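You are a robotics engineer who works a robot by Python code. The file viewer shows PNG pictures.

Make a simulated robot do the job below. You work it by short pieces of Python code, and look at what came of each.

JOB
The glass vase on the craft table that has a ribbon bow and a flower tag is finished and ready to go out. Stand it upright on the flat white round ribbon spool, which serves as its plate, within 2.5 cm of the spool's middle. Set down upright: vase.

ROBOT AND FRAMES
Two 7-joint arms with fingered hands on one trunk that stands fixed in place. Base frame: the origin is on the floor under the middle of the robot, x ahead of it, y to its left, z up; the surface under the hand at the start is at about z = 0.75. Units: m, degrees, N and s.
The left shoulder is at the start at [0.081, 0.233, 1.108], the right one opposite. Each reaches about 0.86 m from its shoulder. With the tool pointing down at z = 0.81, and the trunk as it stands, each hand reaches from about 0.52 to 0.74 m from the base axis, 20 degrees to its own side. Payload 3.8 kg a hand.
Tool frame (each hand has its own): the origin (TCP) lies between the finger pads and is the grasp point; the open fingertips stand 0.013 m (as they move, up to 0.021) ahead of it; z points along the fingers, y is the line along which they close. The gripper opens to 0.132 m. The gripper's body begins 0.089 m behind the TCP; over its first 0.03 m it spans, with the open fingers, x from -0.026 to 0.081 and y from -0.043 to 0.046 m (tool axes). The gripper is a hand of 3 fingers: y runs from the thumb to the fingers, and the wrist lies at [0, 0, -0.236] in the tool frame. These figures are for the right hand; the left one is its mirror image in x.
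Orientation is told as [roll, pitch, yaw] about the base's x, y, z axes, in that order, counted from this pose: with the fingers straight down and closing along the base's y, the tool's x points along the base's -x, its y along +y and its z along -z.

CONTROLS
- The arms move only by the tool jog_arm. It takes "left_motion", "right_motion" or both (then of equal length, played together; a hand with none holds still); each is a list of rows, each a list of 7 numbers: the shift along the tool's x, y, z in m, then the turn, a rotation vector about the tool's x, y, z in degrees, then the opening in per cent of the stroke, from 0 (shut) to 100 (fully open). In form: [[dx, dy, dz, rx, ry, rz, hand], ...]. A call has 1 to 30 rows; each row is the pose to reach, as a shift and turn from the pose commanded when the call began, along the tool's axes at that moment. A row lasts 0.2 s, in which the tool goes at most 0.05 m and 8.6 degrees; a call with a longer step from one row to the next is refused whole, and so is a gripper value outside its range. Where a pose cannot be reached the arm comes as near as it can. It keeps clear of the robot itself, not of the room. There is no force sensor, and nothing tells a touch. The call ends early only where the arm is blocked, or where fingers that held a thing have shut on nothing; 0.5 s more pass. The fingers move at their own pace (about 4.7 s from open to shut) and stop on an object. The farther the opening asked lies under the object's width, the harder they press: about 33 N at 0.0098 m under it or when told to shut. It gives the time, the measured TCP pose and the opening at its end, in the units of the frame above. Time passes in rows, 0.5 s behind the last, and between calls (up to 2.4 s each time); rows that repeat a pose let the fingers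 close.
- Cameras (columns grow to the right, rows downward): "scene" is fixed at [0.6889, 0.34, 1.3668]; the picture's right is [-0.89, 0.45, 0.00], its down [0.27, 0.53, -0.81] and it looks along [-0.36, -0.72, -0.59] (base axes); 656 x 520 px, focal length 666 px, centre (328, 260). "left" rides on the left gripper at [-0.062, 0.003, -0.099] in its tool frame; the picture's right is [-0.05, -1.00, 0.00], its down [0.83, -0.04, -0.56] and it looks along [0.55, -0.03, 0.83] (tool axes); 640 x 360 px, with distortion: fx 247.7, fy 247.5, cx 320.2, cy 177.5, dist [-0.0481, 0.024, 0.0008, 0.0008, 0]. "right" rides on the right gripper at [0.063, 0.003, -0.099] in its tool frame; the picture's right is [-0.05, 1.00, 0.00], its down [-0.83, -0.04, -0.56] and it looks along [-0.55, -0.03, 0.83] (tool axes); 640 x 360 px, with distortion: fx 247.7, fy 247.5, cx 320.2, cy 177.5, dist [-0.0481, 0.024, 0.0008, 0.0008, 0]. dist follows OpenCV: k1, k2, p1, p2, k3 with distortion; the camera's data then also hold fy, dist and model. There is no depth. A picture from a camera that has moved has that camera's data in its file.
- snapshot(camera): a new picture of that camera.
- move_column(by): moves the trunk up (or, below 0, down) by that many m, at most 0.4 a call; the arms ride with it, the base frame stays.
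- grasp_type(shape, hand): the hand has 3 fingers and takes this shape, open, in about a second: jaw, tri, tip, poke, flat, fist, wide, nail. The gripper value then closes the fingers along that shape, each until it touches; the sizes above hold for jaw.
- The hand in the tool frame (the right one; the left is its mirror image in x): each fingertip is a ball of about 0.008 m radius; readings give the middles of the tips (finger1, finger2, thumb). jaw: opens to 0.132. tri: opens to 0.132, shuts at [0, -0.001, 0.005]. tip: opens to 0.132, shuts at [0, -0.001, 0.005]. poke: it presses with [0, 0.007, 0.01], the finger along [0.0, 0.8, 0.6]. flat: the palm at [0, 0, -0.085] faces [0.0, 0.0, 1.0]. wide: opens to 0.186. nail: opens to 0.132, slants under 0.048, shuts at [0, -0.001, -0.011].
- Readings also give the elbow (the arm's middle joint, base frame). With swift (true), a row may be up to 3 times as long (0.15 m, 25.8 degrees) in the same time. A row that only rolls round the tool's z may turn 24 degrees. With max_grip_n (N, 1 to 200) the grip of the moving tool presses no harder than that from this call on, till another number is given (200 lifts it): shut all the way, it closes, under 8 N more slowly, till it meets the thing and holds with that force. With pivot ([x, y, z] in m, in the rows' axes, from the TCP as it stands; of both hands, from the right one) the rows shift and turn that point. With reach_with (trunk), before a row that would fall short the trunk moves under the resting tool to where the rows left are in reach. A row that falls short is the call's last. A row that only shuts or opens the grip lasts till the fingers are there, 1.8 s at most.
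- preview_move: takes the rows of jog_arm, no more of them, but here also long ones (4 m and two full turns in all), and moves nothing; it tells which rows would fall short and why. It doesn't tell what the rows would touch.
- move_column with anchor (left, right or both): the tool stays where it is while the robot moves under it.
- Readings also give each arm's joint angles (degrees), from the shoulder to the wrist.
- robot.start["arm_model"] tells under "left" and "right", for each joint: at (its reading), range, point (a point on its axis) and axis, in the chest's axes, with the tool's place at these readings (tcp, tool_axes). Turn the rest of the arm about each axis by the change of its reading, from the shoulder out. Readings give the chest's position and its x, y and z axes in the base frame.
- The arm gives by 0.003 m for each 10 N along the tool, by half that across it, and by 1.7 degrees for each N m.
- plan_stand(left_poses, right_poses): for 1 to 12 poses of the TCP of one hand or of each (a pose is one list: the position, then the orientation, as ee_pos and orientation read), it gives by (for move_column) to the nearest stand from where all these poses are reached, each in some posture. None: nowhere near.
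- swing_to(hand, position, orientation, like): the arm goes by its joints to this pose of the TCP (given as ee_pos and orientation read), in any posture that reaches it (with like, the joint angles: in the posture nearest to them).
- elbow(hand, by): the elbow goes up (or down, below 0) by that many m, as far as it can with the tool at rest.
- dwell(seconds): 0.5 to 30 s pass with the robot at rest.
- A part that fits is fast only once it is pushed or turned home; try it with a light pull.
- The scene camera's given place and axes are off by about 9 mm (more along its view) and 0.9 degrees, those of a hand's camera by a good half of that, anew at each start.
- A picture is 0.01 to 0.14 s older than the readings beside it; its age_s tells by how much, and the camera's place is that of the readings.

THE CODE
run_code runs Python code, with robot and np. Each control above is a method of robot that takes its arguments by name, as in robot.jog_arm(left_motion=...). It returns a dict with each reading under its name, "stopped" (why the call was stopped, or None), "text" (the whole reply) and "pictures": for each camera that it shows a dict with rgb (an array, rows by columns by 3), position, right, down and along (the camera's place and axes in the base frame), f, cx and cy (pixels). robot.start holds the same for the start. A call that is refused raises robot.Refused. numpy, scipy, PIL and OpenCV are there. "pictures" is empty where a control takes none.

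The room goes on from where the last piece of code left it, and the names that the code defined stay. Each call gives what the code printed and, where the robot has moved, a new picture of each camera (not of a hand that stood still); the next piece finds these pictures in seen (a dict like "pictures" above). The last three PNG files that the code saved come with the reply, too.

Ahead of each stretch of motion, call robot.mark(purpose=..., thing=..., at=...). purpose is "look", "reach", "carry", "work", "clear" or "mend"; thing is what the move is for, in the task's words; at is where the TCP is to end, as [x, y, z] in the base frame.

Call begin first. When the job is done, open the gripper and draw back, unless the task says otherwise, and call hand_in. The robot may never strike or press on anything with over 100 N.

Request:
begin()

```text
The code runs in /workdir/runs/start0.
time: 0.0
left_ee_pos: [0.4347, -0.0683, 1.0326]
left_orientation: [0.0, 0.0, 0.0]
left_opening: 0.1321
left_shape: jaw
left_fingertips: [[-0.0115, 0.074, 0.0059], [0.0117, 0.074, 0.0047], [0.0009, -0.0749, 0.0049]]
left_joint angles: [128.5, 31.2, -66.6, 87.1, -74.3, 101.2, -2.9]
left_elbow: [0.3908, 0.2203, 1.2015]
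right_ee_pos: [0.292, -0.3724, 1.0412]
right_orientation: [0.0, 0.0, -0.1]
right_opening: 0.132
right_shape: jaw
right_fingertips: [[0.0123, 0.0733, 0.0056], [-0.0115, 0.0735, 0.005], [-0.0002, -0.0751, 0.0038]]
right_joint angles: [8.6, 97.4, 54.5, 127.0, -59.9, 115.2, 140.5]
right_elbow: [0.1055, -0.5588, 1.1396]
trunk travel left (down, up): [-0.394, 0.087]
chest position: [0.0351, -0.001, 1.0944]
chest axes: [[0.9094, 0.0002, -0.4159], [-0.0002, 1.0, 0.0], [0.4159, 0.0001, 0.9094]]
at 0 s; pictures: scene, right, left
```

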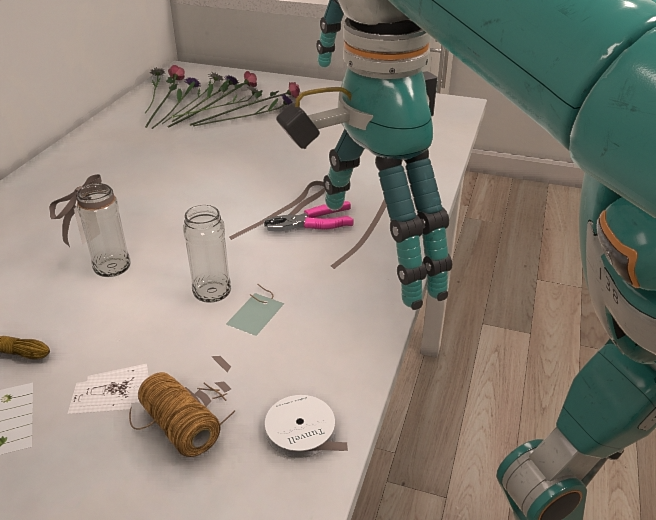

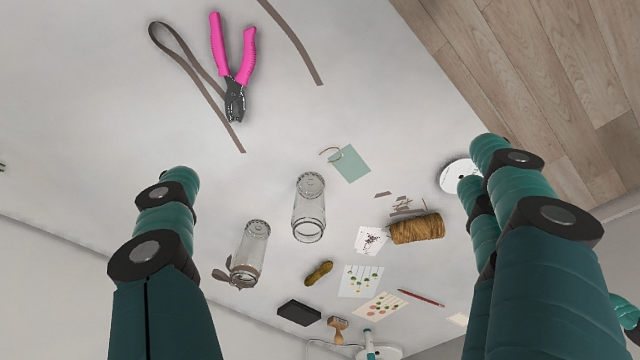

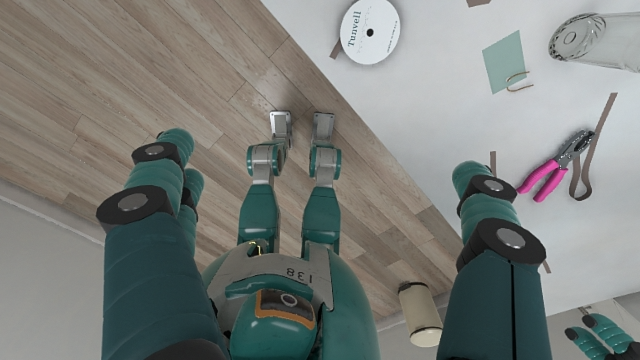

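```python
from PIL import Image
import cv2
S=robot.start
print(S.keys())
P=S['pictures']
for k,p in P.items():
    print(k,{a:(b if a!='rgb' else b.shape) for a,b in p.items()})
print(S['arm_model'])
def crop(p,box,sc,name):
    im=Image.fromarray(p['rgb']).crop(box)
    im=im.resize((int(im.width*sc),int(im.height*sc)),Image.BICUBIC); im.save(name)
crop(P['scene'],(30,150,290,340),4,'a.png')
crop(P['right'],(190,140,390,310),5,'b.png')
crop(P['scene'],(230,360,380,490),6,'c.png')
```

```text
dict_keys(['stopped', 'text', 'time', 'left_ee_pos', 'left_orientation', 'left_opening', 'left_shape', 'left_fingertips', 'left_joint angles', 'left_elbow', 'right_ee_pos', 'right_orientation', 'right_opening', 'right_shape', 'right_fingertips', 'right_joint angles', 'right_elbow', 'trunk travel left (down, up)', 'chest position', 'chest axes', 'pictures', 'arm_model'])
scene {'position': array([0.6889, 0.34  , 1.3668]), 'right': array([-0.8934,  0.4492,  0.    ]), 'down': array([ 0.2658,  0.5287, -0.8061]), 'along': array([-0.3621, -0.7202, -0.5917]), 'f': 666.4, 'cx': 328.0, 'cy': 260.0, 'age_s': 0.068, 'rgb': (520, 656, 3)}
right {'position': array([ 0.2294, -0.3702,  1.1412]), 'right': array([ 5.100e-02,  9.987e-01, -2.000e-04]), 'down': array([ 0.8312, -0.0423,  0.5543]), 'along': array([ 0.5535, -0.0285, -0.8324]), 'f': 247.7, 'cx': 320.2, 'cy': 177.5, 'fy': 247.5, 'dist': array([-0.0481,  0.024 ,  0.0008,  0.0008,  0.    ]), 'model': 'radial', 'age_s': 0.096, 'rgb': (360, 640, 3)}
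left {'position': array([ 0.4959, -0.0623,  1.1313]), 'right': array([ 5.090e-02, -9.987e-01, -3.000e-04]), 'down': array([-0.8309, -0.0425,  0.5548]), 'along': array([-0.554 , -0.028 , -0.8321]), 'f': 247.7, 'cx': 320.2, 'cy': 177.5, 'fy': 247.5, 'dist': array([-0.0481,  0.024 ,  0.0008,  0.0008,  0.    ]), 'model': 'radial', 'age_s': 0.093, 'rgb': (360, 640, 3)}
{'left': {'at': [128.54, 31.17, -66.62, 87.14, -74.33, 101.2, -2.86], 'range': [[-66.0, 170.0], [-23.0, 147.0], [-147.0, 147.0], [2.0, 144.0], [-164.0, 164.0], [-115.0, 115.0], [-172.0, 172.0]], 'point': [[0.02, 0.1739, 0.0], [0.036, 0.2331, 0.0316], [0.1094, 0.2382, 0.0944], [0.2785, 0.2208, 0.2457], [0.2976, 0.1305, 0.2835], [0.2903, -0.0677, 0.3234], [0.3132, -0.0678, 0.2734]], 'axis': [[0.0, -0.9553, -0.2955], [-0.6231, -0.2312, 0.7472], [-0.759, -0.0521, -0.649], [0.6469, -0.1734, -0.7426], [0.0359, 0.9797, -0.1974], [0.9081, 0.0505, 0.4156], [-0.4162, 0.0003, 0.9093]], 'slides': [False, False, False, False, False, False, False], 'tcp': [0.3887, -0.0678, 0.1085], 'tool_axes': [[-0.9093, -0.0005, -0.4162], [-0.0004, 1.0, -0.0005], [0.4162, -0.0003, -0.9093]]}, 'right': {'at': [8.58, 97.38, 54.54, 126.95, -59.86, 115.16, 140.45], 'range': [[-66.0, 170.0], [-23.0, 147.0], [-147.0, 147.0], [2.0, 144.0], [-164.0, 164.0], [-115.0, 115.0], [-172.0, 172.0]], 'point': [[0.02, -0.1739, 0.0], [0.023, -0.2428, 0.0002], [0.0255, -0.3387, 0.0128], [0.0447, -0.5586, 0.0683], [0.0864, -0.5133, 0.1467], [0.1567, -0.3721, 0.2735], [0.1796, -0.3721, 0.2235]], 'axis': [[0.0, -0.9553, 0.2955], [-0.9888, -0.0441, -0.1426], [0.0254, -0.9911, 0.1303], [-0.8907, 0.0367, 0.453], [0.3474, 0.6978, 0.6265], [-0.7007, 0.6371, -0.3211], [0.4163, -0.0003, -0.9092]], 'slides': [False, False, False, False, False, False, False], 'tcp': [0.2551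, -0.3722, 0.0586], 'tool_axes': [[-0.9092, 0.0005, -0.4163], [0.0006, 1.0, 0.0], [0.4163, -0.0003, -0.9092]]}}
at 0 s; pictures: a.png, b.png, c.png
```

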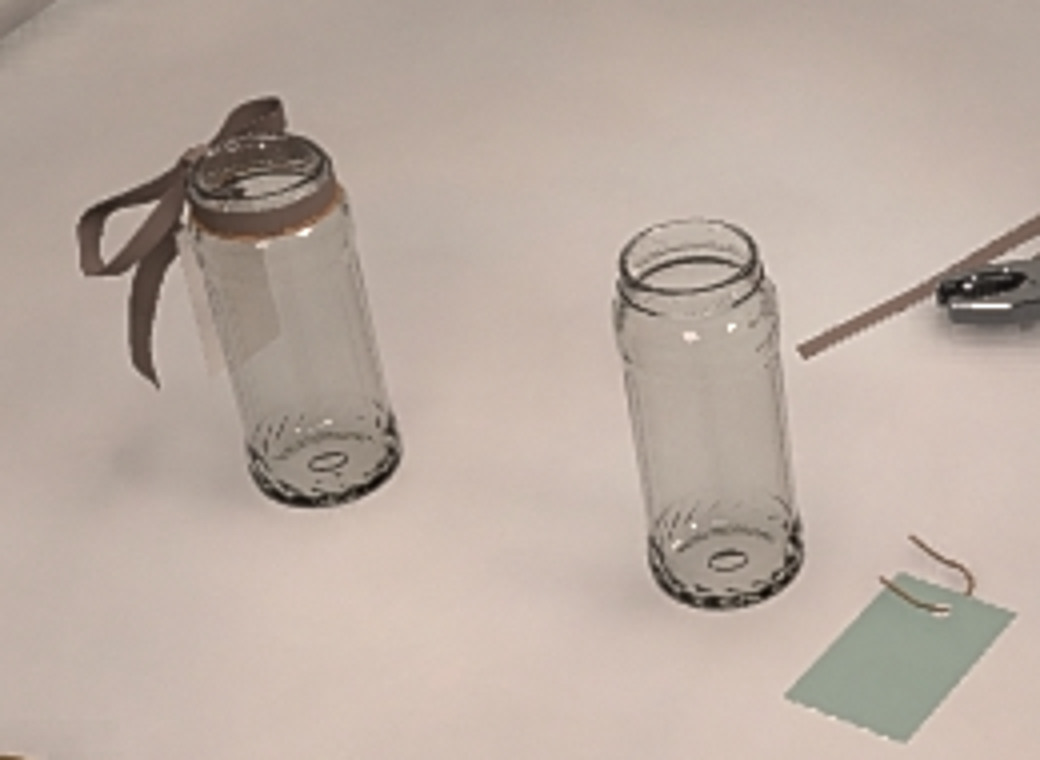

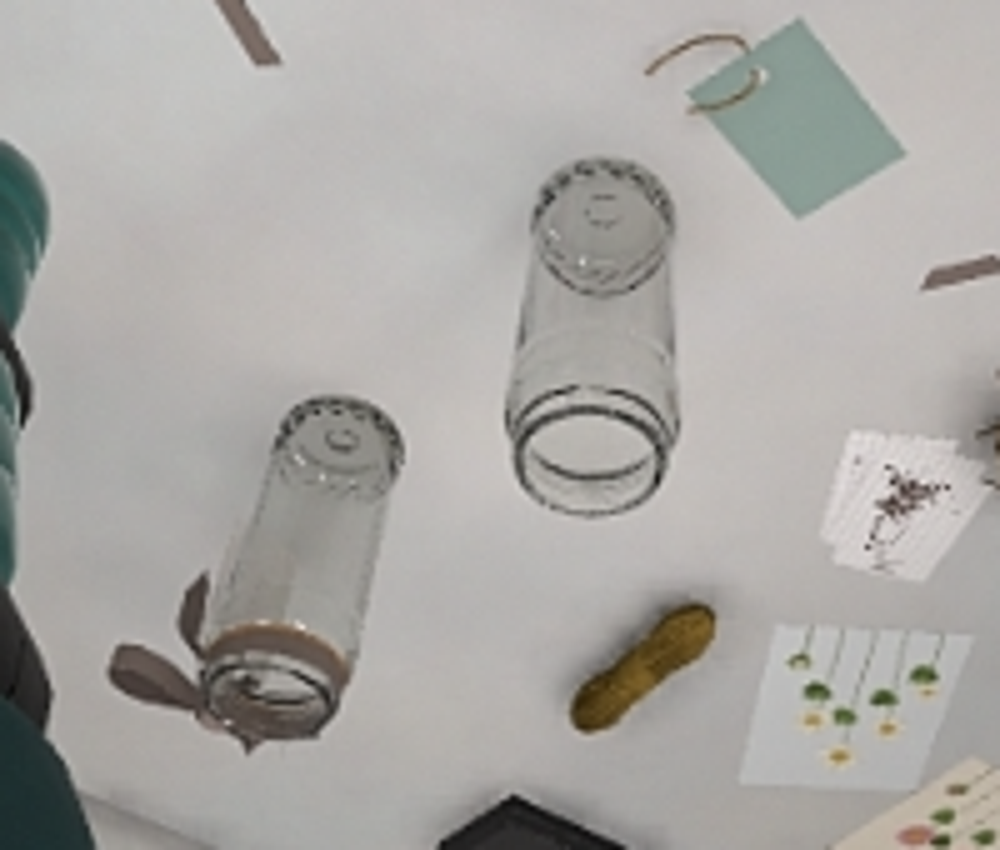

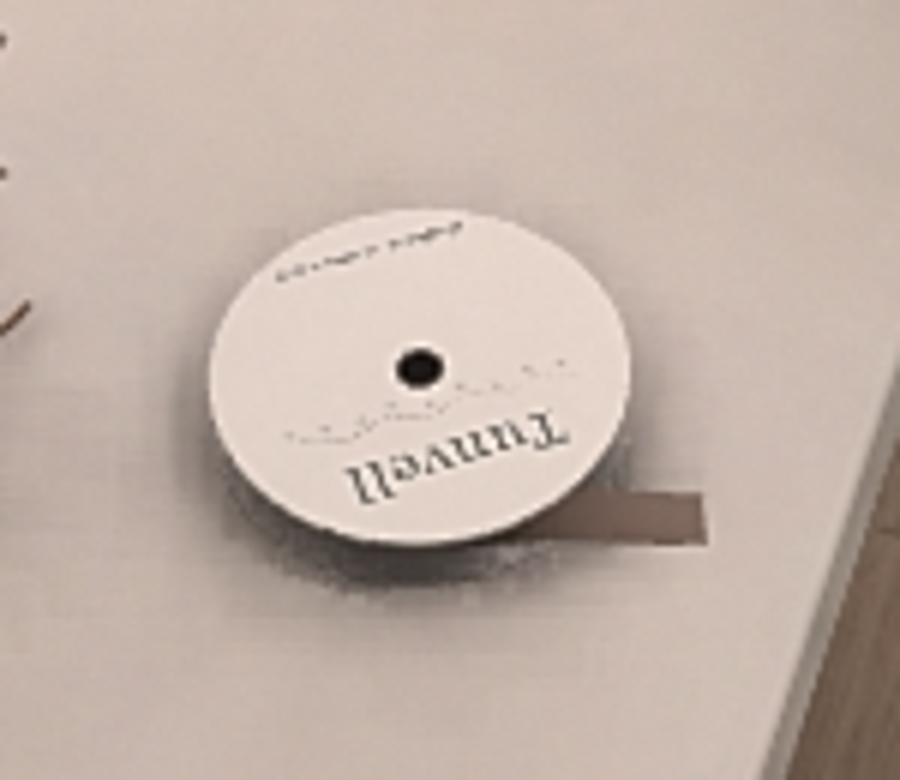

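```python
crop(P['left'],(320,0,420,80),10,'a.png')
crop(P['left'],(460,0,640,220),5,'b.png')
crop(P['right'],(400,130,500,260),8,'c.png')
```

```text
at 0 s; pictures: a.png, b.png, c.png
```

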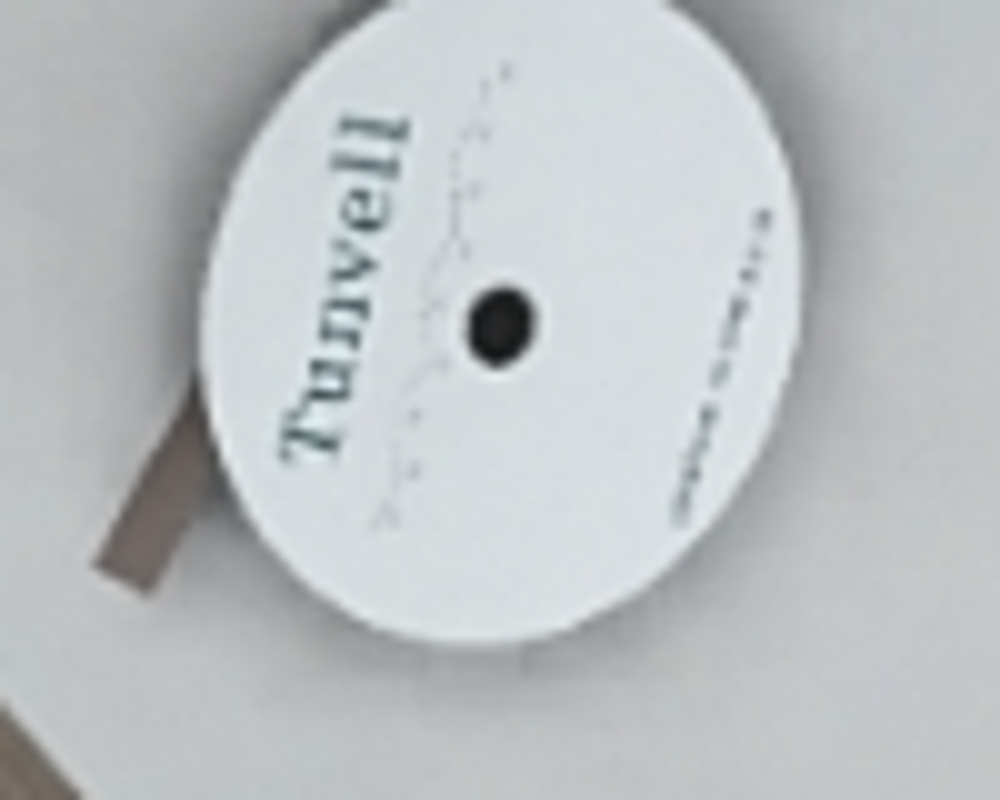

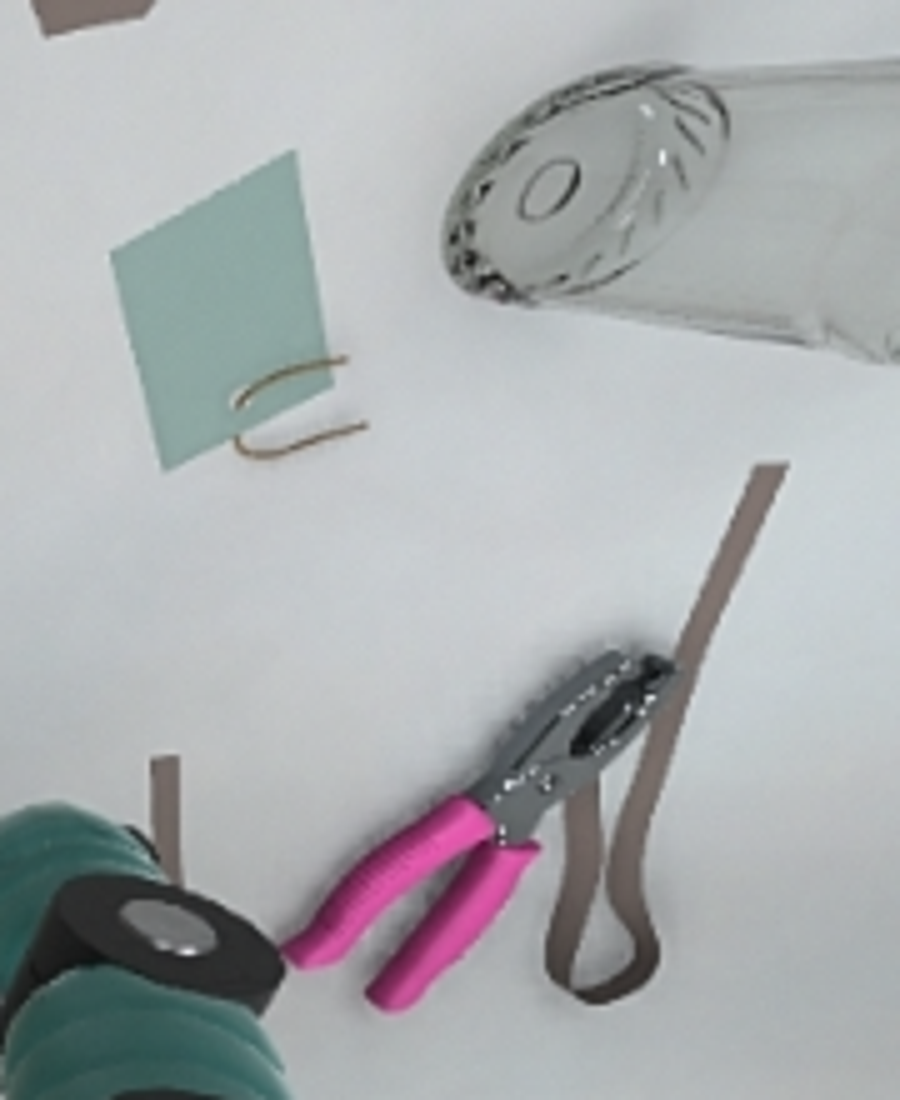

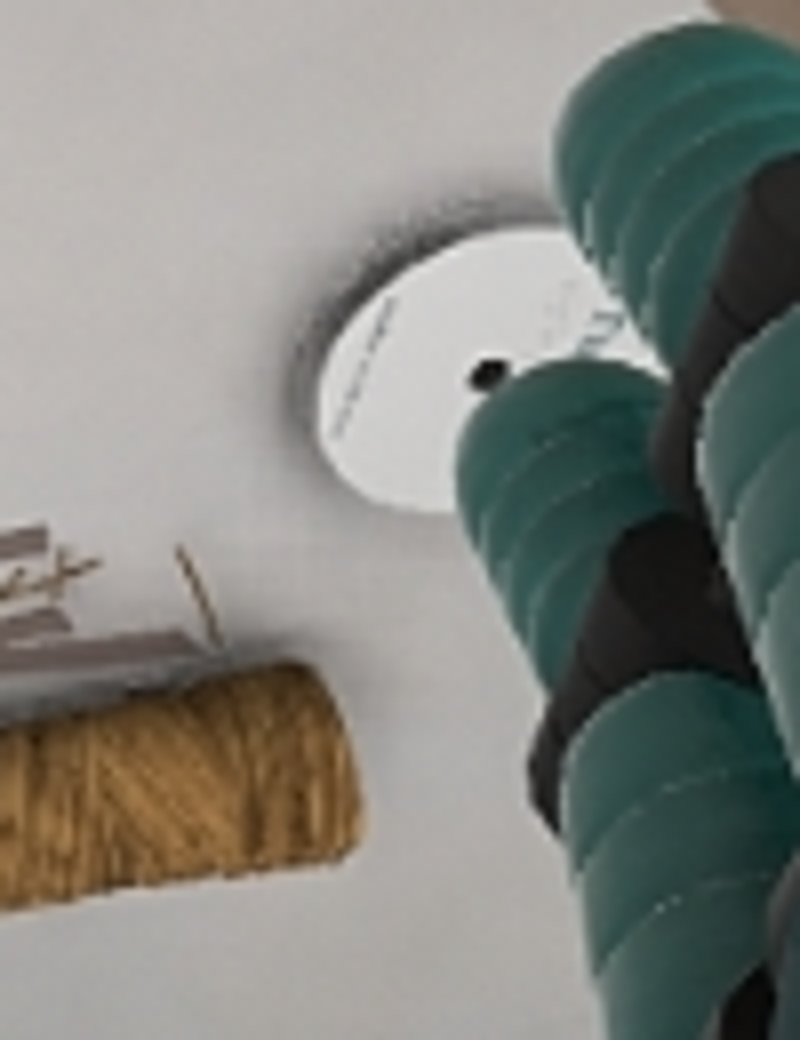

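```python
from scipy.spatial.transform import Rotation as Rot
from scipy.optimize import least_squares
np.set_printoptions(precision=4,suppress=True,linewidth=150)
def camR(p): return np.stack([p['right'],p['down'],p['along']],1)
def nrm(p,uv):
    u,v=uv
    if 'dist' in p:
        K=np.array([[p['f'],0,p['cx']],[0,p['fy'],p['cy']],[0,0,1]])
        x,y=cv2.undistortPoints(np.array([[[u,v]]],float),K,np.array(p['dist']))[0,0]
    else: x,y=(u-p['cx'])/p['f'],(v-p['cy'])/p['f']
    return np.array([x,y,1.])
def ray(p,uv):
    d=camR(p)@nrm(p,uv); return np.array(p['position']),d/np.linalg.norm(d)
def onz(p,uv,z):
    o,d=ray(p,uv); return o+d*(z-o[2])/d[2]
def proj(p,X):
    X=np.atleast_2d(X); c=(X-p['position'])@camR(p)
    if 'dist' in p:
        K=np.array([[p['f'],0,p['cx']],[0,p['fy'],p['cy']],[0,0,1]])
        return cv2.projectPoints(c,np.zeros(3),np.zeros(3),K,np.array(p['dist']))[0][:,0]
    return c[:,:2]/c[:,2:]*p['f']+[p['cx'],p['cy']]
def tri(obs):
    A=np.zeros((3,3));b=np.zeros(3);rs=[ray(p,uv) for p,uv in obs]
    for o,d in rs:
        M=np.eye(3)-np.outer(d,d);A+=M;b+=M@o
    X=np.linalg.solve(A,b)
    return X,[np.linalg.norm(np.cross(X-o,d)).round(4) for o,d in rs]
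sa=lambda x,y:(30+x/4,150+y/4)
rb=lambda x,y:(190+x/5,140+y/5)
lb=lambda x,y:(460+x/5,y/5)
F={
'hole':{'scene':(230+420/6,360+368/6),'left':(370.1,32.6),'right':(400+488/8,130+375/8)},
'tagA':{'scene':sa(785,696),'right':rb(801,219),'left':lb(296,149)},
'tagB':{'scene':sa(905,743),'right':rb(906,154),'left':lb(109,254)},
'tagC':{'scene':sa(1018,614),'right':rb(801,17),'left':lb(165,472)},
'tagD':{'scene':sa(902,571),'right':rb(686,92),'left':lb(334,383)},
'rib':{'scene':sa(801,352),'right':rb(268,65),'left':lb(772,464)},
'v2bot':{'scene':sa(728,560),'right':rb(603,210),'left':lb(550,190)},
'v2top':{'scene':sa(689,256),'right':rb(590,462)},
'v1bot':{'scene':sa(328,461),'right':rb(342,439)},
'v1top':{'scene':sa(260,168),'right':rb(268,697)},
'spoolrib':{'scene':(230+705/6,360+519/6),'left':(332.0,58.3)},
'rib2':{'scene':(333,267),'right':(320.5,85),'left':lb(165,757)},
}
for k,f in F.items():
    print(k,*tri([(P[c],uv) for c,uv in f.items()]))
    print('     ',[ (c,onz(P[c],uv,0.75)[:2]) for c,uv in f.items()])
```

```text
hole [ 0.4864 -0.1266  0.768 ] [np.float64(0.0043), np.float64(0.0058), np.float64(0.0023)]
      [('scene', array([ 0.4849, -0.139 ])), ('left', array([ 0.4798, -0.1301])), ('right', array([ 0.5017, -0.114 ]))]
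tagA [ 0.5011 -0.3279  0.7576] [np.float64(0.0066), np.float64(0.0007), np.float64(0.0068)]
      [('scene', array([ 0.5044, -0.3403])), ('right', array([ 0.5071, -0.3265])), ('left', array([ 0.4947, -0.3301]))]
tagB [ 0.4736 -0.2891  0.7572] [np.float64(0.0057), np.float64(0.001), np.float64(0.0066)]
      [('scene', array([ 0.4762, -0.2995])), ('right', array([ 0.4793, -0.2878])), ('left', array([ 0.4671, -0.2902]))]
tagC [ 0.4156 -0.3287  0.7606] [np.float64(0.0052), np.float64(0.0003), np.float64(0.0055)]
      [('scene', array([ 0.4147, -0.3445])), ('right', array([ 0.4209, -0.3278])), ('left', array([ 0.4092, -0.3322]))]
tagD [ 0.4432 -0.3686  0.7598] [np.float64(0.006), np.float64(0.0003), np.float64(0.0062)]
      [('scene', array([ 0.4428, -0.386 ])), ('right', array([ 0.4488, -0.3689])), ('left', array([ 0.4374, -0.3712]))]
rib [ 0.4265 -0.5155  0.7572] [np.float64(0.0087), np.float64(0.0004), np.float64(0.0083)]
      [('scene', array([ 0.4271, -0.5371])), ('right', array([ 0.4299, -0.5178])), ('left', array([ 0.4205, -0.5143]))]
v2bot [ 0.4945 -0.4028  0.7575] [np.float64(0.0087), np.float64(0.0011), np.float64(0.0078)]
      [('scene', array([ 0.4977, -0.4208])), ('right', array([ 0.499 , -0.4025])), ('left', array([ 0.4883, -0.4032]))]
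v2top [ 0.4981 -0.4044  0.8878] [np.float64(0.0049), np.float64(0.0049)]
      [('scene', array([ 0.4451, -0.6282])), ('right', array([ 0.6352, -0.4183]))]
v1bot [ 0.6148 -0.5281  0.758 ] [np.float64(0.0059), np.float64(0.0059)]
      [('scene', array([ 0.6163, -0.5486])), ('right', array([ 0.6158, -0.5266]))]
v1top [ 0.6148 -0.5286  0.8851] [np.float64(0.0061), np.float64(0.0061)]
      [('scene', array([ 0.5959, -0.7874])), ('right', array([ 0.8038, -0.6034]))]
spoolrib [ 0.4479 -0.0827  0.7474] [np.float64(0.0033), np.float64(0.0033)]
      [('scene', array([ 0.452 , -0.0819])), ('left', array([ 0.4451, -0.0814]))]
rib2 [ 0.318  -0.3736  0.7595] [np.float64(0.0046), np.float64(0.0009), np.float64(0.0051)]
      [('scene', array([ 0.3127, -0.391 ])), ('right', array([ 0.3198, -0.3745])), ('left', array([ 0.3128, -0.3752]))]
at 0 s; pictures: none, as the robot has not moved
```

```python
def adj(p,x):
    q=dict(p); R=camR(p); R2=R@Rot.from_rotvec(x[3:6]).as_matrix()
    q['position']=np.array(p['position'])+R@x[:3]
    q['right'],q['down'],q['along']=R2.T
    return q
cams=['scene','right','left']
flat=['tagA','tagB','tagC','tagD','rib','spoolrib','rib2']
names=list(F)
X0=np.array([tri([(P[c],uv) for c,uv in F[k].items()])[0] for k in names])
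def res(x):
    r=[];Q={}
    for i,c in enumerate(cams):
        e=x[6*i:6*i+6];Q[c]=adj(P[c],e)
        s=1 if c=='scene' else .55
        r+=list(e[:3]/(np.array([.0052,.0052,.008])*s))+list(e[3:]/(np.radians(.52)*s))
    zt=x[18]; r.append((zt-.75)/.003)
    X=x[19:].reshape(-1,3)
    for k,Xk in zip(names,X):
        for c,uv in F[k].items(): r+=list((proj(Q[c],Xk)[0]-uv)/.5)
        if k in flat: r.append((Xk[2]-zt-.0005)/.0007)
    for a,b in (('v1bot','v1top'),('v2bot','v2top')):
        r+=list((X[names.index(a)]-X[names.index(b)])[:2]/.0005)
    return np.array(r)
sol=least_squares(res,np.r_[np.zeros(18),.75,X0.ravel()],x_scale=.005)
x=sol.x;print(sol.cost,x[18])
cov=np.linalg.inv(sol.jac.T@sol.jac);sd=np.sqrt(np.diag(cov))
for i,c in enumerate(cams):print(c,x[6*i:6*i+3],np.degrees(x[6*i+3:6*i+6]))
for k,X,s in zip(names,x[19:].reshape(-1,3),sd[19:].reshape(-1,3)):print(k,X,s)
CAL={c:x[6*i:6*i+6] for i,c in enumerate(cams)}
Q={c:adj(P[c],CAL[c]) for c in cams}
XX=dict(zip(names,x[19:].reshape(-1,3)))
def circ(c,r,z):
    t=np.linspace(0,2*np.pi,60);return np.c_[c[0]+r*np.cos(t),c[1]+r*np.sin(t),np.full(60,z)]
def over(p,curves,box,sc,name):
    im=np.array(Image.fromarray(p['rgb']).crop(box).resize((int((box[2]-box[0])*sc),int((box[3]-box[1])*sc)),Image.BICUBIC))
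    for cv in curves:
        uv=(proj(p,cv)-box[:2])*sc
        for a in uv: cv2.circle(im,(int(a[0]),int(a[1])),1,(255,0,0),-1)
    Image.fromarray(im).save(name)
v1=XX['v1top'];v2=XX['v2top'];sp=XX['hole']
cur=[circ(v,.031,z) for v in (v1,v2) for z in (.757,.855)]+[circ(v,.027,v[2]) for v in (v1,v2)]
over(Q['scene'],cur,(30,150,290,340),4,'a.png');over(Q['right'],cur,(190,140,390,310),5,'b.png')
over(Q['scene'],[circ(sp,.041,sp[2])],(230,360,380,490),6,'c.png')
for n,uv in dict(edge1=(352,519),edge2=(487,99),corner=(176,60),wall=(0,180),twine=(180,425),pl=(310,222)).items():print(n,onz(Q['scene'],uv,.75))
```

```text
16.368516243484734 0.7511309771587062
scene [-0.0006  0.0011  0.0189] [-0.3512  0.2792  0.019 ]
right [-0.0025 -0.0028 -0.0013] [ 0.1034 -0.0352 -0.1733]
left [-0.0038 -0.002  -0.0083] [0.0288 0.1342 0.0914]
hole [ 0.4866 -0.1259  0.763 ] [0.0025 0.0023 0.0026]
tagA [ 0.5012 -0.3297  0.7516] [0.0027 0.0026 0.0025]
tagB [ 0.4734 -0.2903  0.7513] [0.0026 0.0025 0.0025]
tagC [ 0.4148 -0.3316  0.7523] [0.0026 0.0026 0.0025]
tagD [ 0.4426 -0.3718  0.7521] [0.0026 0.0027 0.0025]
rib [ 0.4254 -0.519   0.7511] [0.0028 0.0034 0.0026]
v2bot [ 0.4945 -0.4049  0.7518] [0.0027 0.0028 0.0026]
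v2top [ 0.4946 -0.4047  0.8812] [0.0027 0.0027 0.0022]
v1bot [ 0.609  -0.5277  0.7528] [0.0032 0.0035 0.0029]
v1top [ 0.6089 -0.5276  0.8797] [0.0032 0.0035 0.0024]
spoolrib [ 0.4509 -0.0788  0.7517] [0.0025 0.0023 0.0025]
rib2 [ 0.3156 -0.3771  0.7514] [0.0027 0.0027 0.0025]
edge1 [ 0.488  -0.0004  0.75  ]
edge2 [-0.2832 -0.7794  0.75  ]
corner [ 0.2722 -1.3329  0.75  ]
wall [ 0.7332 -0.881   0.75  ]
twine [ 0.6066 -0.1926  0.75  ]
pl [ 0.292  -0.5047  0.75  ]
at 0 s; pictures: a.png, b.png, c.png
```

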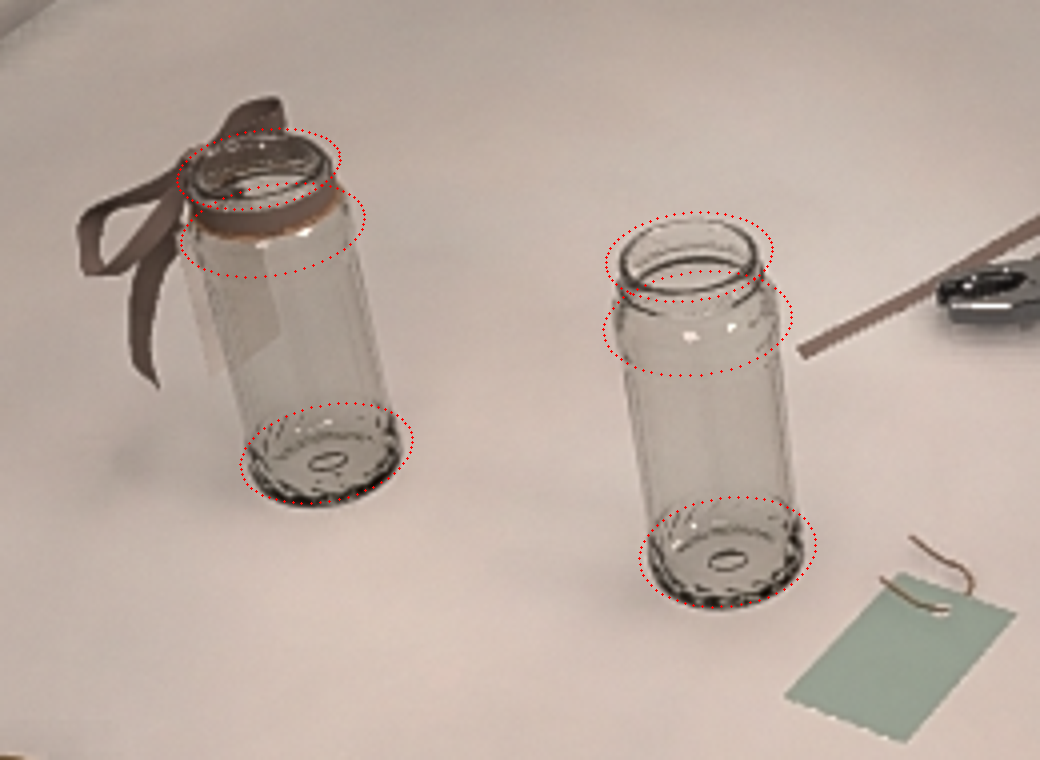

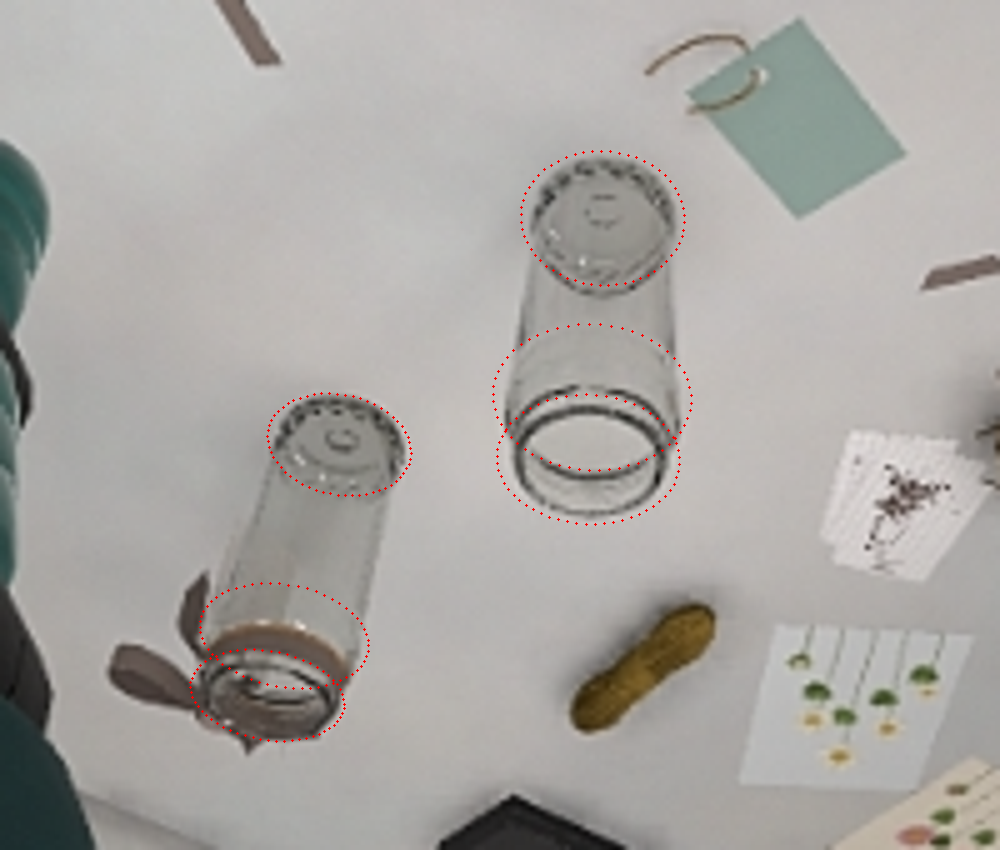

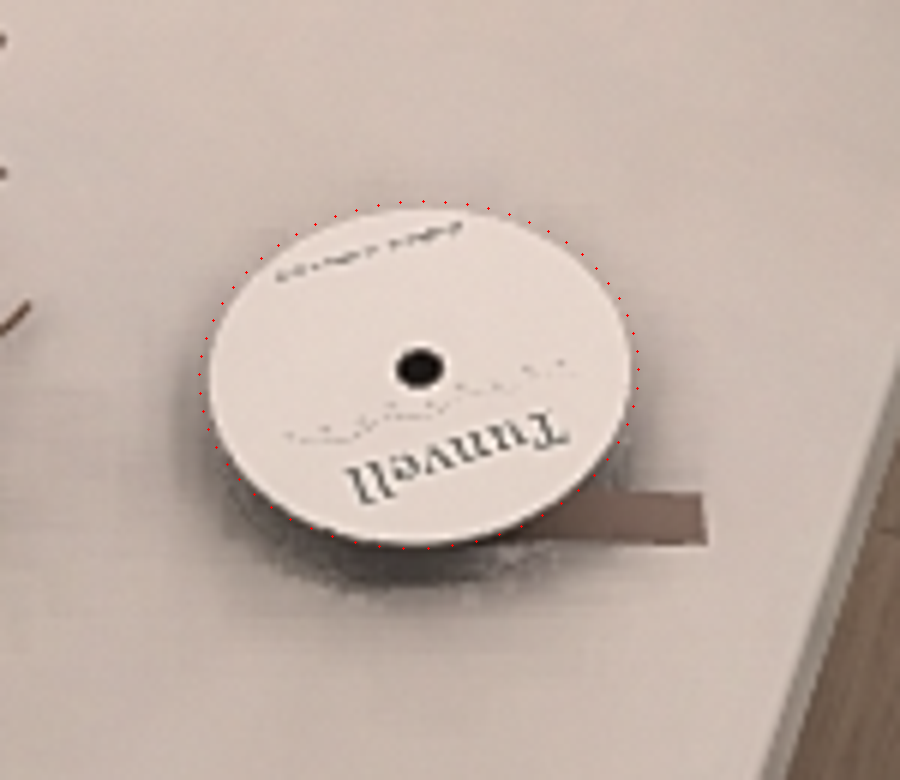

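```python
for n,(a,b) in dict(loop2=((272,105),(118,662)),loop1=((85,240),(305,735)),knot=((192,158),(215,722))).items():
    print(n,*tri([(Q['scene'],sa(*a)),(Q['right'],rb(*b))]))
crop(P['scene'],(40,165,140,285),9,'a.png');crop(P['right'],(200,210,285,300),11,'b.png')
R0=np.diag([-1.,1,-1])
def Rof(o): return Rot.from_euler('xyz',o,degrees=True).as_matrix()@R0
def oof(R): return Rot.from_matrix(R@R0.T).as_euler('xyz',degrees=True)
def rows(p0,Rs,poses):
    return [list(map(float,np.r_[Rs.T@(np.array(p)-p0),np.degrees(Rot.from_matrix(Rs.T@R).as_rotvec()),g])) for p,R,g in poses]
pr=np.array(S['right_ee_pos']);Rr=Rof(S['right_orientation'])
pl=np.array(S['left_ee_pos']);Rl=Rof(S['left_orientation'])
for tilt in (10,20):
    Rg=Rof([0,-tilt,-45]);Rp=Rof([0,-tilt,0]);print(Rg[:,2])
    g=np.array([.609,-.528,.835])
    ps=[(g-Rg[:,2]*.11,Rg,75),(g,Rg,75),(g+[0,0,.17],Rg,75),([.4866,-.126,.95],Rp,75),([.4866,-.126,.848],Rp,75)]
    r=robot.preview_move(right_motion=rows(pr,Rr,ps));print(r)
print(robot.preview_move(left_motion=rows(pl,Rl,[([.42,.2,1.035],Rl,100)]))['text'])
```

```text
loop2 [ 0.5949 -0.58    0.8743] [np.float64(0.0003), np.float64(0.0003)]
loop1 [ 0.6681 -0.5335  0.8604] [np.float64(0.0037), np.float64(0.0037)]
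knot [ 0.6281 -0.5525  0.8761] [np.float64(0.0003), np.float64(0.0003)]
[ 0.1228 -0.1228 -0.9848]
{'stopped': None, 'text': 'right hand would fall short: row 4, 5 (row 4: joint 2 at its end (1 is at the shoulder); short by 0.057 m and 6.0 degrees; the last pose is in reach with the trunk moved by 0.05 m; with reach_with the robot looks for a place from which the rows are in reach)\nright fingertips at the last pose, as now bent (base frame): [[0.475, -0.052, 0.842], [0.499, -0.052, 0.846], [0.487, -0.201, 0.845]]', 'right hand would fall short': 'row 4, 5 (row 4: joint 2 at its end (1 is at the shoulder); short by 0.057 m and 6.0 degrees; the last pose is in reach with the trunk moved by 0.05 m; with reach_with the robot looks for a place from which the rows are in reach)', 'right fingertips at the last pose, as now bent (base frame)': [[0.475, -0.052, 0.842], [0.499, -0.052, 0.846], [0.487, -0.201, 0.845]], 'pictures': {}}
[ 0.2418 -0.2418 -0.9397]
{'stopped': None, 'text': 'right hand would fall short: row 4, 5 (row 4: joint 2 at its end (1 is at the shoulder); short by 0.035 m and 4.0 degrees; the last pose is in reach with the trunk moved by 0.05 m; with reach_with the robot looks for a place from which the rows are in reach)\nright fingertips at the last pose, as now bent (base frame): [[0.477, -0.052, 0.84], [0.499, -0.052, 0.848], [0.488, -0.201, 0.845]]', 'right hand would fall short': 'row 4, 5 (row 4: joint 2 at its end (1 is at the shoulder); short by 0.035 m and 4.0 degrees; the last pose is in reach with the trunk moved by 0.05 m; with reach_with the robot looks for a place from which the rows are in reach)', 'right fingertips at the last pose, as now bent (base frame)': [[0.477, -0.052, 0.84], [0.499, -0.052, 0.848], [0.488, -0.201, 0.845]], 'pictures': {}}
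every row is in reach
left fingertips at the last pose, as now bent (base frame): [[0.431, 0.274, 1.029], [0.407, 0.274, 1.029], [0.419, 0.125, 1.03]]
at 0 s; pictures: scene, a.png, b.png
```

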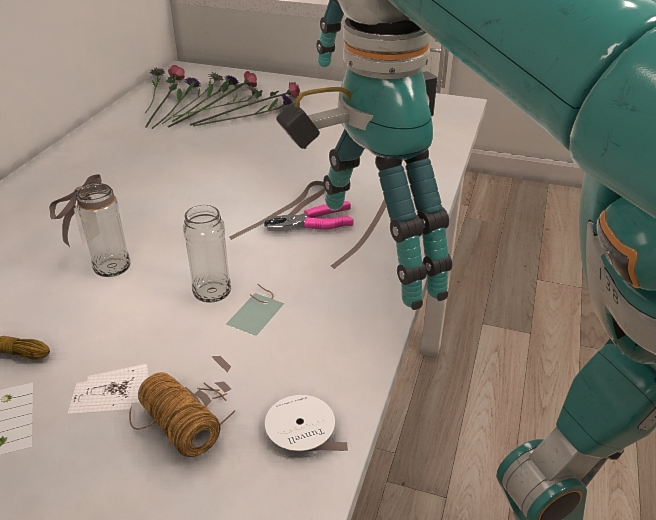

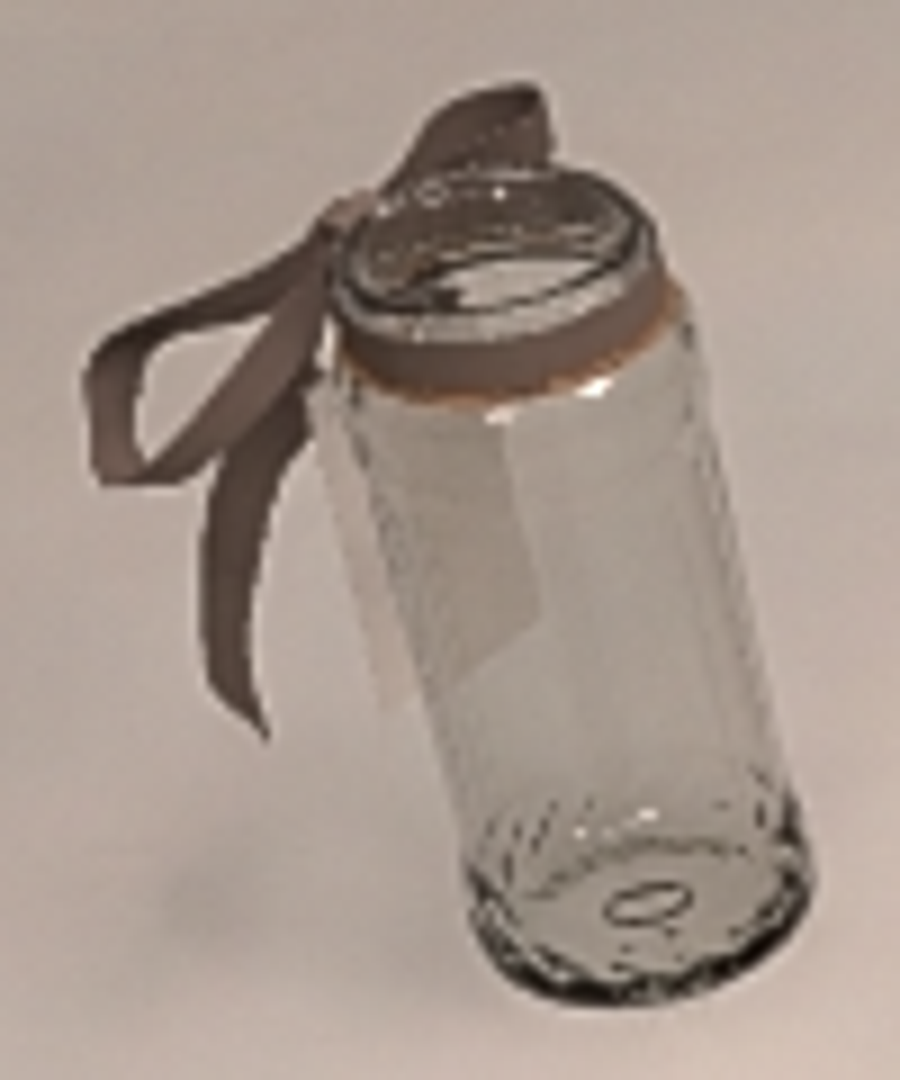

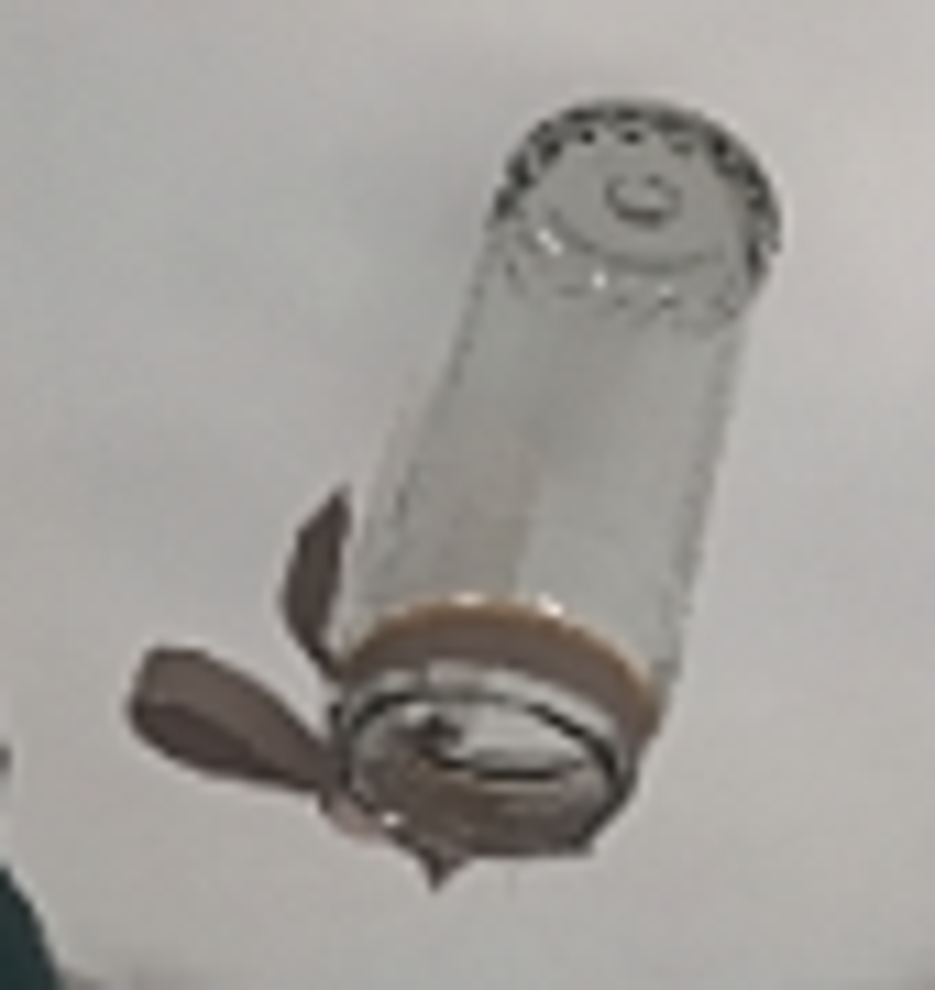

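```python
g=np.array([.609,-.528,.835])
for tilt in (20,30):
  for flip in (0,1):
    for yp in (-50,-25,0,25,50):
        Z=Rot.from_euler('z',180*flip,degrees=True).as_matrix()
        Rg=Rof([0,-tilt,-48])@Z;Rp=Rof([0,-tilt,yp])@Z
        ps=[(g-Rg[:,2]*.11,Rg,75),(g,Rg,75),(g+[0,0,.17],Rg,75),([.4866,-.126,.95],Rp,75),([.4866,-.126,.848],Rp,75),(np.array([.4866,-.126,.848])-Rp[:,2]*.13,Rp,75)]
        try:
            r=robot.preview_move(right_motion=rows(pr,Rr,ps),left_motion=rows(pl,Rl,[([.42,.2,1.035],Rl,100)]*len(ps)));print(tilt,flip,yp,r['text'].split('\n')[0][:170])
        except robot.Refused as e: print(tilt,flip,yp,e)
```

```text
20 0 -50 right hand would fall short: row 4, 5, 6 (row 4: joint 2, 7 at its end (1 is at the shoulder); short by 0.249 m and 2.0 degrees; no clear posture reaches the last pose fr
20 0 -25 right hand would fall short: row 4, 5, 6 (row 4: joint 2, 7 at its end (1 is at the shoulder); short by 0.174 m and 9.0 degrees; no clear posture reaches the last pose fr
20 0 0 right hand would fall short: row 4, 5, 6 (row 4: joint 2 at its end (1 is at the shoulder); short by 0.029 m and 3.0 degrees; another posture of the arm reaches the last 
20 0 25 right hand would fall short: row 5 (row 5: joint 2 at its end (1 is at the shoulder); short by 0.035 m and 0.0 degrees; another posture of the arm reaches the last pose; 
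20 0 50 every row is in reach
20 1 -50 right hand would fall short: row 4, 5, 6 (row 4: joint 2 at its end (1 is at the shoulder); short by 0.123 m and 0.0 degrees; no clear posture reaches the last pose from 
20 1 -25 right hand would fall short: row 4, 5, 6 (row 4: joint 2 at its end (1 is at the shoulder); short by 0.078 m and 5.0 degrees; no clear posture reaches the last pose from 
20 1 0 right hand would fall short: row 4, 5, 6 (row 4: joint 2 at its end (1 is at the shoulder); short by 0.319 m and 233.0 degrees; another posture of the arm reaches the las
20 1 25 right hand would fall short: row 4, 5, 6 (row 4: joint 2 at its end (1 is at the shoulder); short by 0.323 m and 219.0 degrees; another posture of the arm reaches the las
20 1 50 right hand would fall short: row 4, 5, 6 (row 4: joint 2 at its end (1 is at the shoulder); short by 0.32 m and 198.0 degrees; another posture of the arm reaches the last
30 0 -50 right hand would fall short: row 4, 5, 6 (row 4: joint 2, 7 at its end (1 is at the shoulder); short by 0.318 m and 1.0 degrees; another posture of the arm reaches the la
30 0 -25 right hand would fall short: row 4, 5, 6 (row 4: joint 2, 7 at its end (1 is at the shoulder); short by 0.273 m and 15.0 degrees; another posture of the arm reaches the l
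30 0 0 right hand would fall short: row 4, 5, 6 (row 4: joint 1, 7 at its end (1 is at the shoulder); short by 0.061 m and 6.0 degrees; another posture of the arm reaches the la
30 0 25 every row is in reach
30 0 50 every row is in reach
30 1 -50 right hand would fall short: row 4, 5, 6 (row 4: joint 2 at its end (1 is at the shoulder); short by 0.141 m and 0.0 degrees; the last pose is in reach with the trunk mov
30 1 -25 right hand would fall short: row 4, 5, 6 (row 4: joint 2 at its end (1 is at the shoulder); short by 0.083 m and 5.0 degrees; another posture of the arm reaches the last 
30 1 0 right hand would fall short: row 4, 5, 6 (row 4: joint 2 at its end (1 is at the shoulder); short by 0.336 m and 247.0 degrees; another posture of the arm reaches the las
30 1 25 right hand would fall short: row 4 (row 4: joint 2 at its end (1 is at the shoulder); short by 0.336 m and 229.0 degrees; another posture of the arm reaches the last pose
30 1 50 right hand would fall short: row 4 (row 4: joint 2 at its end (1 is at the shoulder); short by 0.334 m and 208.0 degrees; another posture of the arm reaches the last pose
at 0 s; pictures: scene
```

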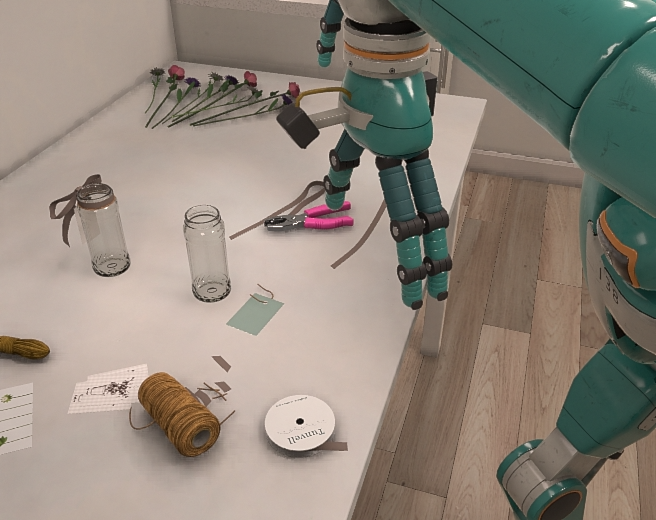

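```python
from math import comb
def bez(C,n,ease=True):
    C=np.array(C,float);m=len(C)-1;t=np.linspace(0,1,800)
    B=sum(comb(m,i)*(t**i*(1-t)**(m-i))[:,None]*C[i] for i in range(m+1))
    L=np.r_[0,np.cumsum(np.linalg.norm(np.diff(B,axis=0),axis=1))];L/=L[-1]
    u=np.arange(1,n+1)/n;s=u*u*(3-2*u) if ease else u
    return np.stack([np.interp(s,L,B[:,k]) for k in range(3)],1),s
def ss(x): x=np.clip(x,0,1);return x*x*(3-2*x)
TILT=23;YG=-46;YP=45
Rg=Rof([0,-TILT,YG]);Rp=Rof([0,-TILT,YP]);g=np.array([.609,-.5277,.836])
pre=g-Rg[:,2]*.10
B,s=bez([pr,pr+[.12,-.05,0],pre-Rg[:,2]*.11,pre],15)
reach=[(b,Rof([0,-TILT*min(1,k/.95),YG*min(1,k/.95)]),100-28*k) for b,k in zip(B,s)]
Bl,_=bez([pl,[.42,.14,1.035]],15);lreach=[(b,Rl,100) for b in Bl]
top=np.array([.4866,-.126,.836+.012+.04])
B,s=bez([g,g+[0,0,.2],[.6,-.42,1.02],[.4866,-.126,1.04],top],24)
carry=[(b,Rof([0,-TILT,YG+(YP-YG)*ss((k-.1)/.88)]),72) for b,k in zip(B,s)]
for c in carry:print(c[0],oof(c[1]),np.linalg.norm(c[0][:2]-v2[:2]).round(3))
put=top-[0,0,.04]
full=reach[2::3]+[(g,Rg,72)]+carry[3:]+[(put,Rp,72),(put-Rp[:,2]*.14,Rp,72)]
lf=lreach[2::3]+[lreach[-1]]*(len(full)-5)
print(len(full),robot.preview_move(right_motion=rows(pr,Rr,full),left_motion=rows(pl,Rl,lf))['text'])
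for c in reach:print(c[0],oof(c[1]))
print('camera corners',g+Rg@[.081,0,-.089],g+Rg@[.081,0,-.12])
```

```text
[ 0.609  -0.5277  0.839 ] [ -0. -23. -46.] 0.168
[ 0.609  -0.5276  0.8475] [ -0. -23. -46.] 0.168
[ 0.6089 -0.527   0.8612] [ -0. -23. -46.] 0.167
[ 0.6087 -0.5253  0.8793] [ -0. -23. -46.] 0.166
[ 0.6082 -0.5216  0.9013] [ -0.     -23.     -45.9487] 0.163
[ 0.607  -0.5141  0.926 ] [ -0.     -23.     -44.9321] 0.157
[ 0.6043 -0.5004  0.9512] [ -0.     -23.     -42.3843] 0.146
[ 0.5996 -0.479   0.9736] [  0.     -23.     -38.1374] 0.129
[ 0.5927 -0.451   0.9904] [  0.    -23.    -32.197] 0.108
[ 0.5841 -0.4189  1.0013] [ -0.     -23.     -24.7396] 0.091
[ 0.5743 -0.3848  1.0074] [  0.     -23.     -16.0903] 0.082
[ 0.5637 -0.3499  1.0097] [  0.     -23.      -6.6875] 0.088
[ 0.5527 -0.315   1.0088] [ -0.     -23.       2.9646] 0.107
[ 0.5416 -0.281   1.0052] [  0.     -23.      12.3477] 0.132
[ 0.5306 -0.2483  0.999 ] [ -0.     -23.      20.9826] 0.16
[ 0.52   -0.2178  0.9902] [  0.     -23.      28.4772] 0.189
[ 0.5103 -0.1902  0.9786] [  0.     -23.      34.5653] 0.215
[ 0.5018 -0.1667  0.9643] [  0.     -23.      39.1311] 0.238
[ 0.495  -0.1483  0.9475] [ -0.     -23.      42.2169] 0.256
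[ 0.4904 -0.1359  0.9296] [  0.     -23.      44.0114] 0.269
[ 0.4878 -0.1293  0.9128] [ -0.     -23.      44.8173] 0.276
[ 0.4869 -0.1267  0.8995] [  0. -23.  45.] 0.278
[ 0.4866 -0.126   0.891 ] [  0. -23.  45.] 0.279
[ 0.4866 -0.126   0.888 ] [  0. -23.  45.] 0.279
29 every row is in reach
left fingertips at the last pose, as now bent (base frame): [[0.431, 0.214, 1.029], [0.407, 0.214, 1.029], [0.419, 0.065, 1.03]]
right fingertips at the last pose, as now bent (base frame): [[0.389, -0.118, 0.968], [0.404, -0.103, 0.978], [0.502, -0.216, 0.974]]
[ 0.2962 -0.3741  1.0412] [ 0.     -0.3085 -0.6169]
[ 0.308  -0.379   1.0411] [-0.     -1.1765 -2.3529]
[ 0.3263 -0.3864  1.0408] [-0.     -2.5179 -5.0358]
[ 0.35   -0.3958  1.04  ] [ 0.     -4.2467 -8.4934]
[ 0.3777 -0.4067  1.0383] [ -0.      -6.2768 -12.5536]
[ 0.4084 -0.4186  1.0351] [  0.      -8.5221 -17.0442]
[ 0.4406 -0.4312  1.0299] [  0.     -10.8965 -21.7931]
[ 0.4729 -0.444   1.022 ] [ -0.    -13.314 -26.628]
[ 0.5034 -0.4567  1.0108] [  0.     -15.6884 -31.3768]
[ 0.5304 -0.4687  0.996 ] [ -0.     -17.9337 -35.8674]
[ 0.552  -0.4794  0.9784] [  0.     -19.9638 -39.9276]
[ 0.5671 -0.4882  0.9599] [  0.     -21.6926 -43.3853]
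[ 0.5761 -0.4945  0.9436] [ -0. -23. -46.]
[ 0.5806 -0.4983  0.9322] [ -0. -23. -46.]
[ 0.5819 -0.4996  0.9281] [ -0. -23. -46.]
camera corners [ 0.533  -0.4491  0.8863] [ 0.5246 -0.4403  0.9148]
at 0 s; pictures: scene
```

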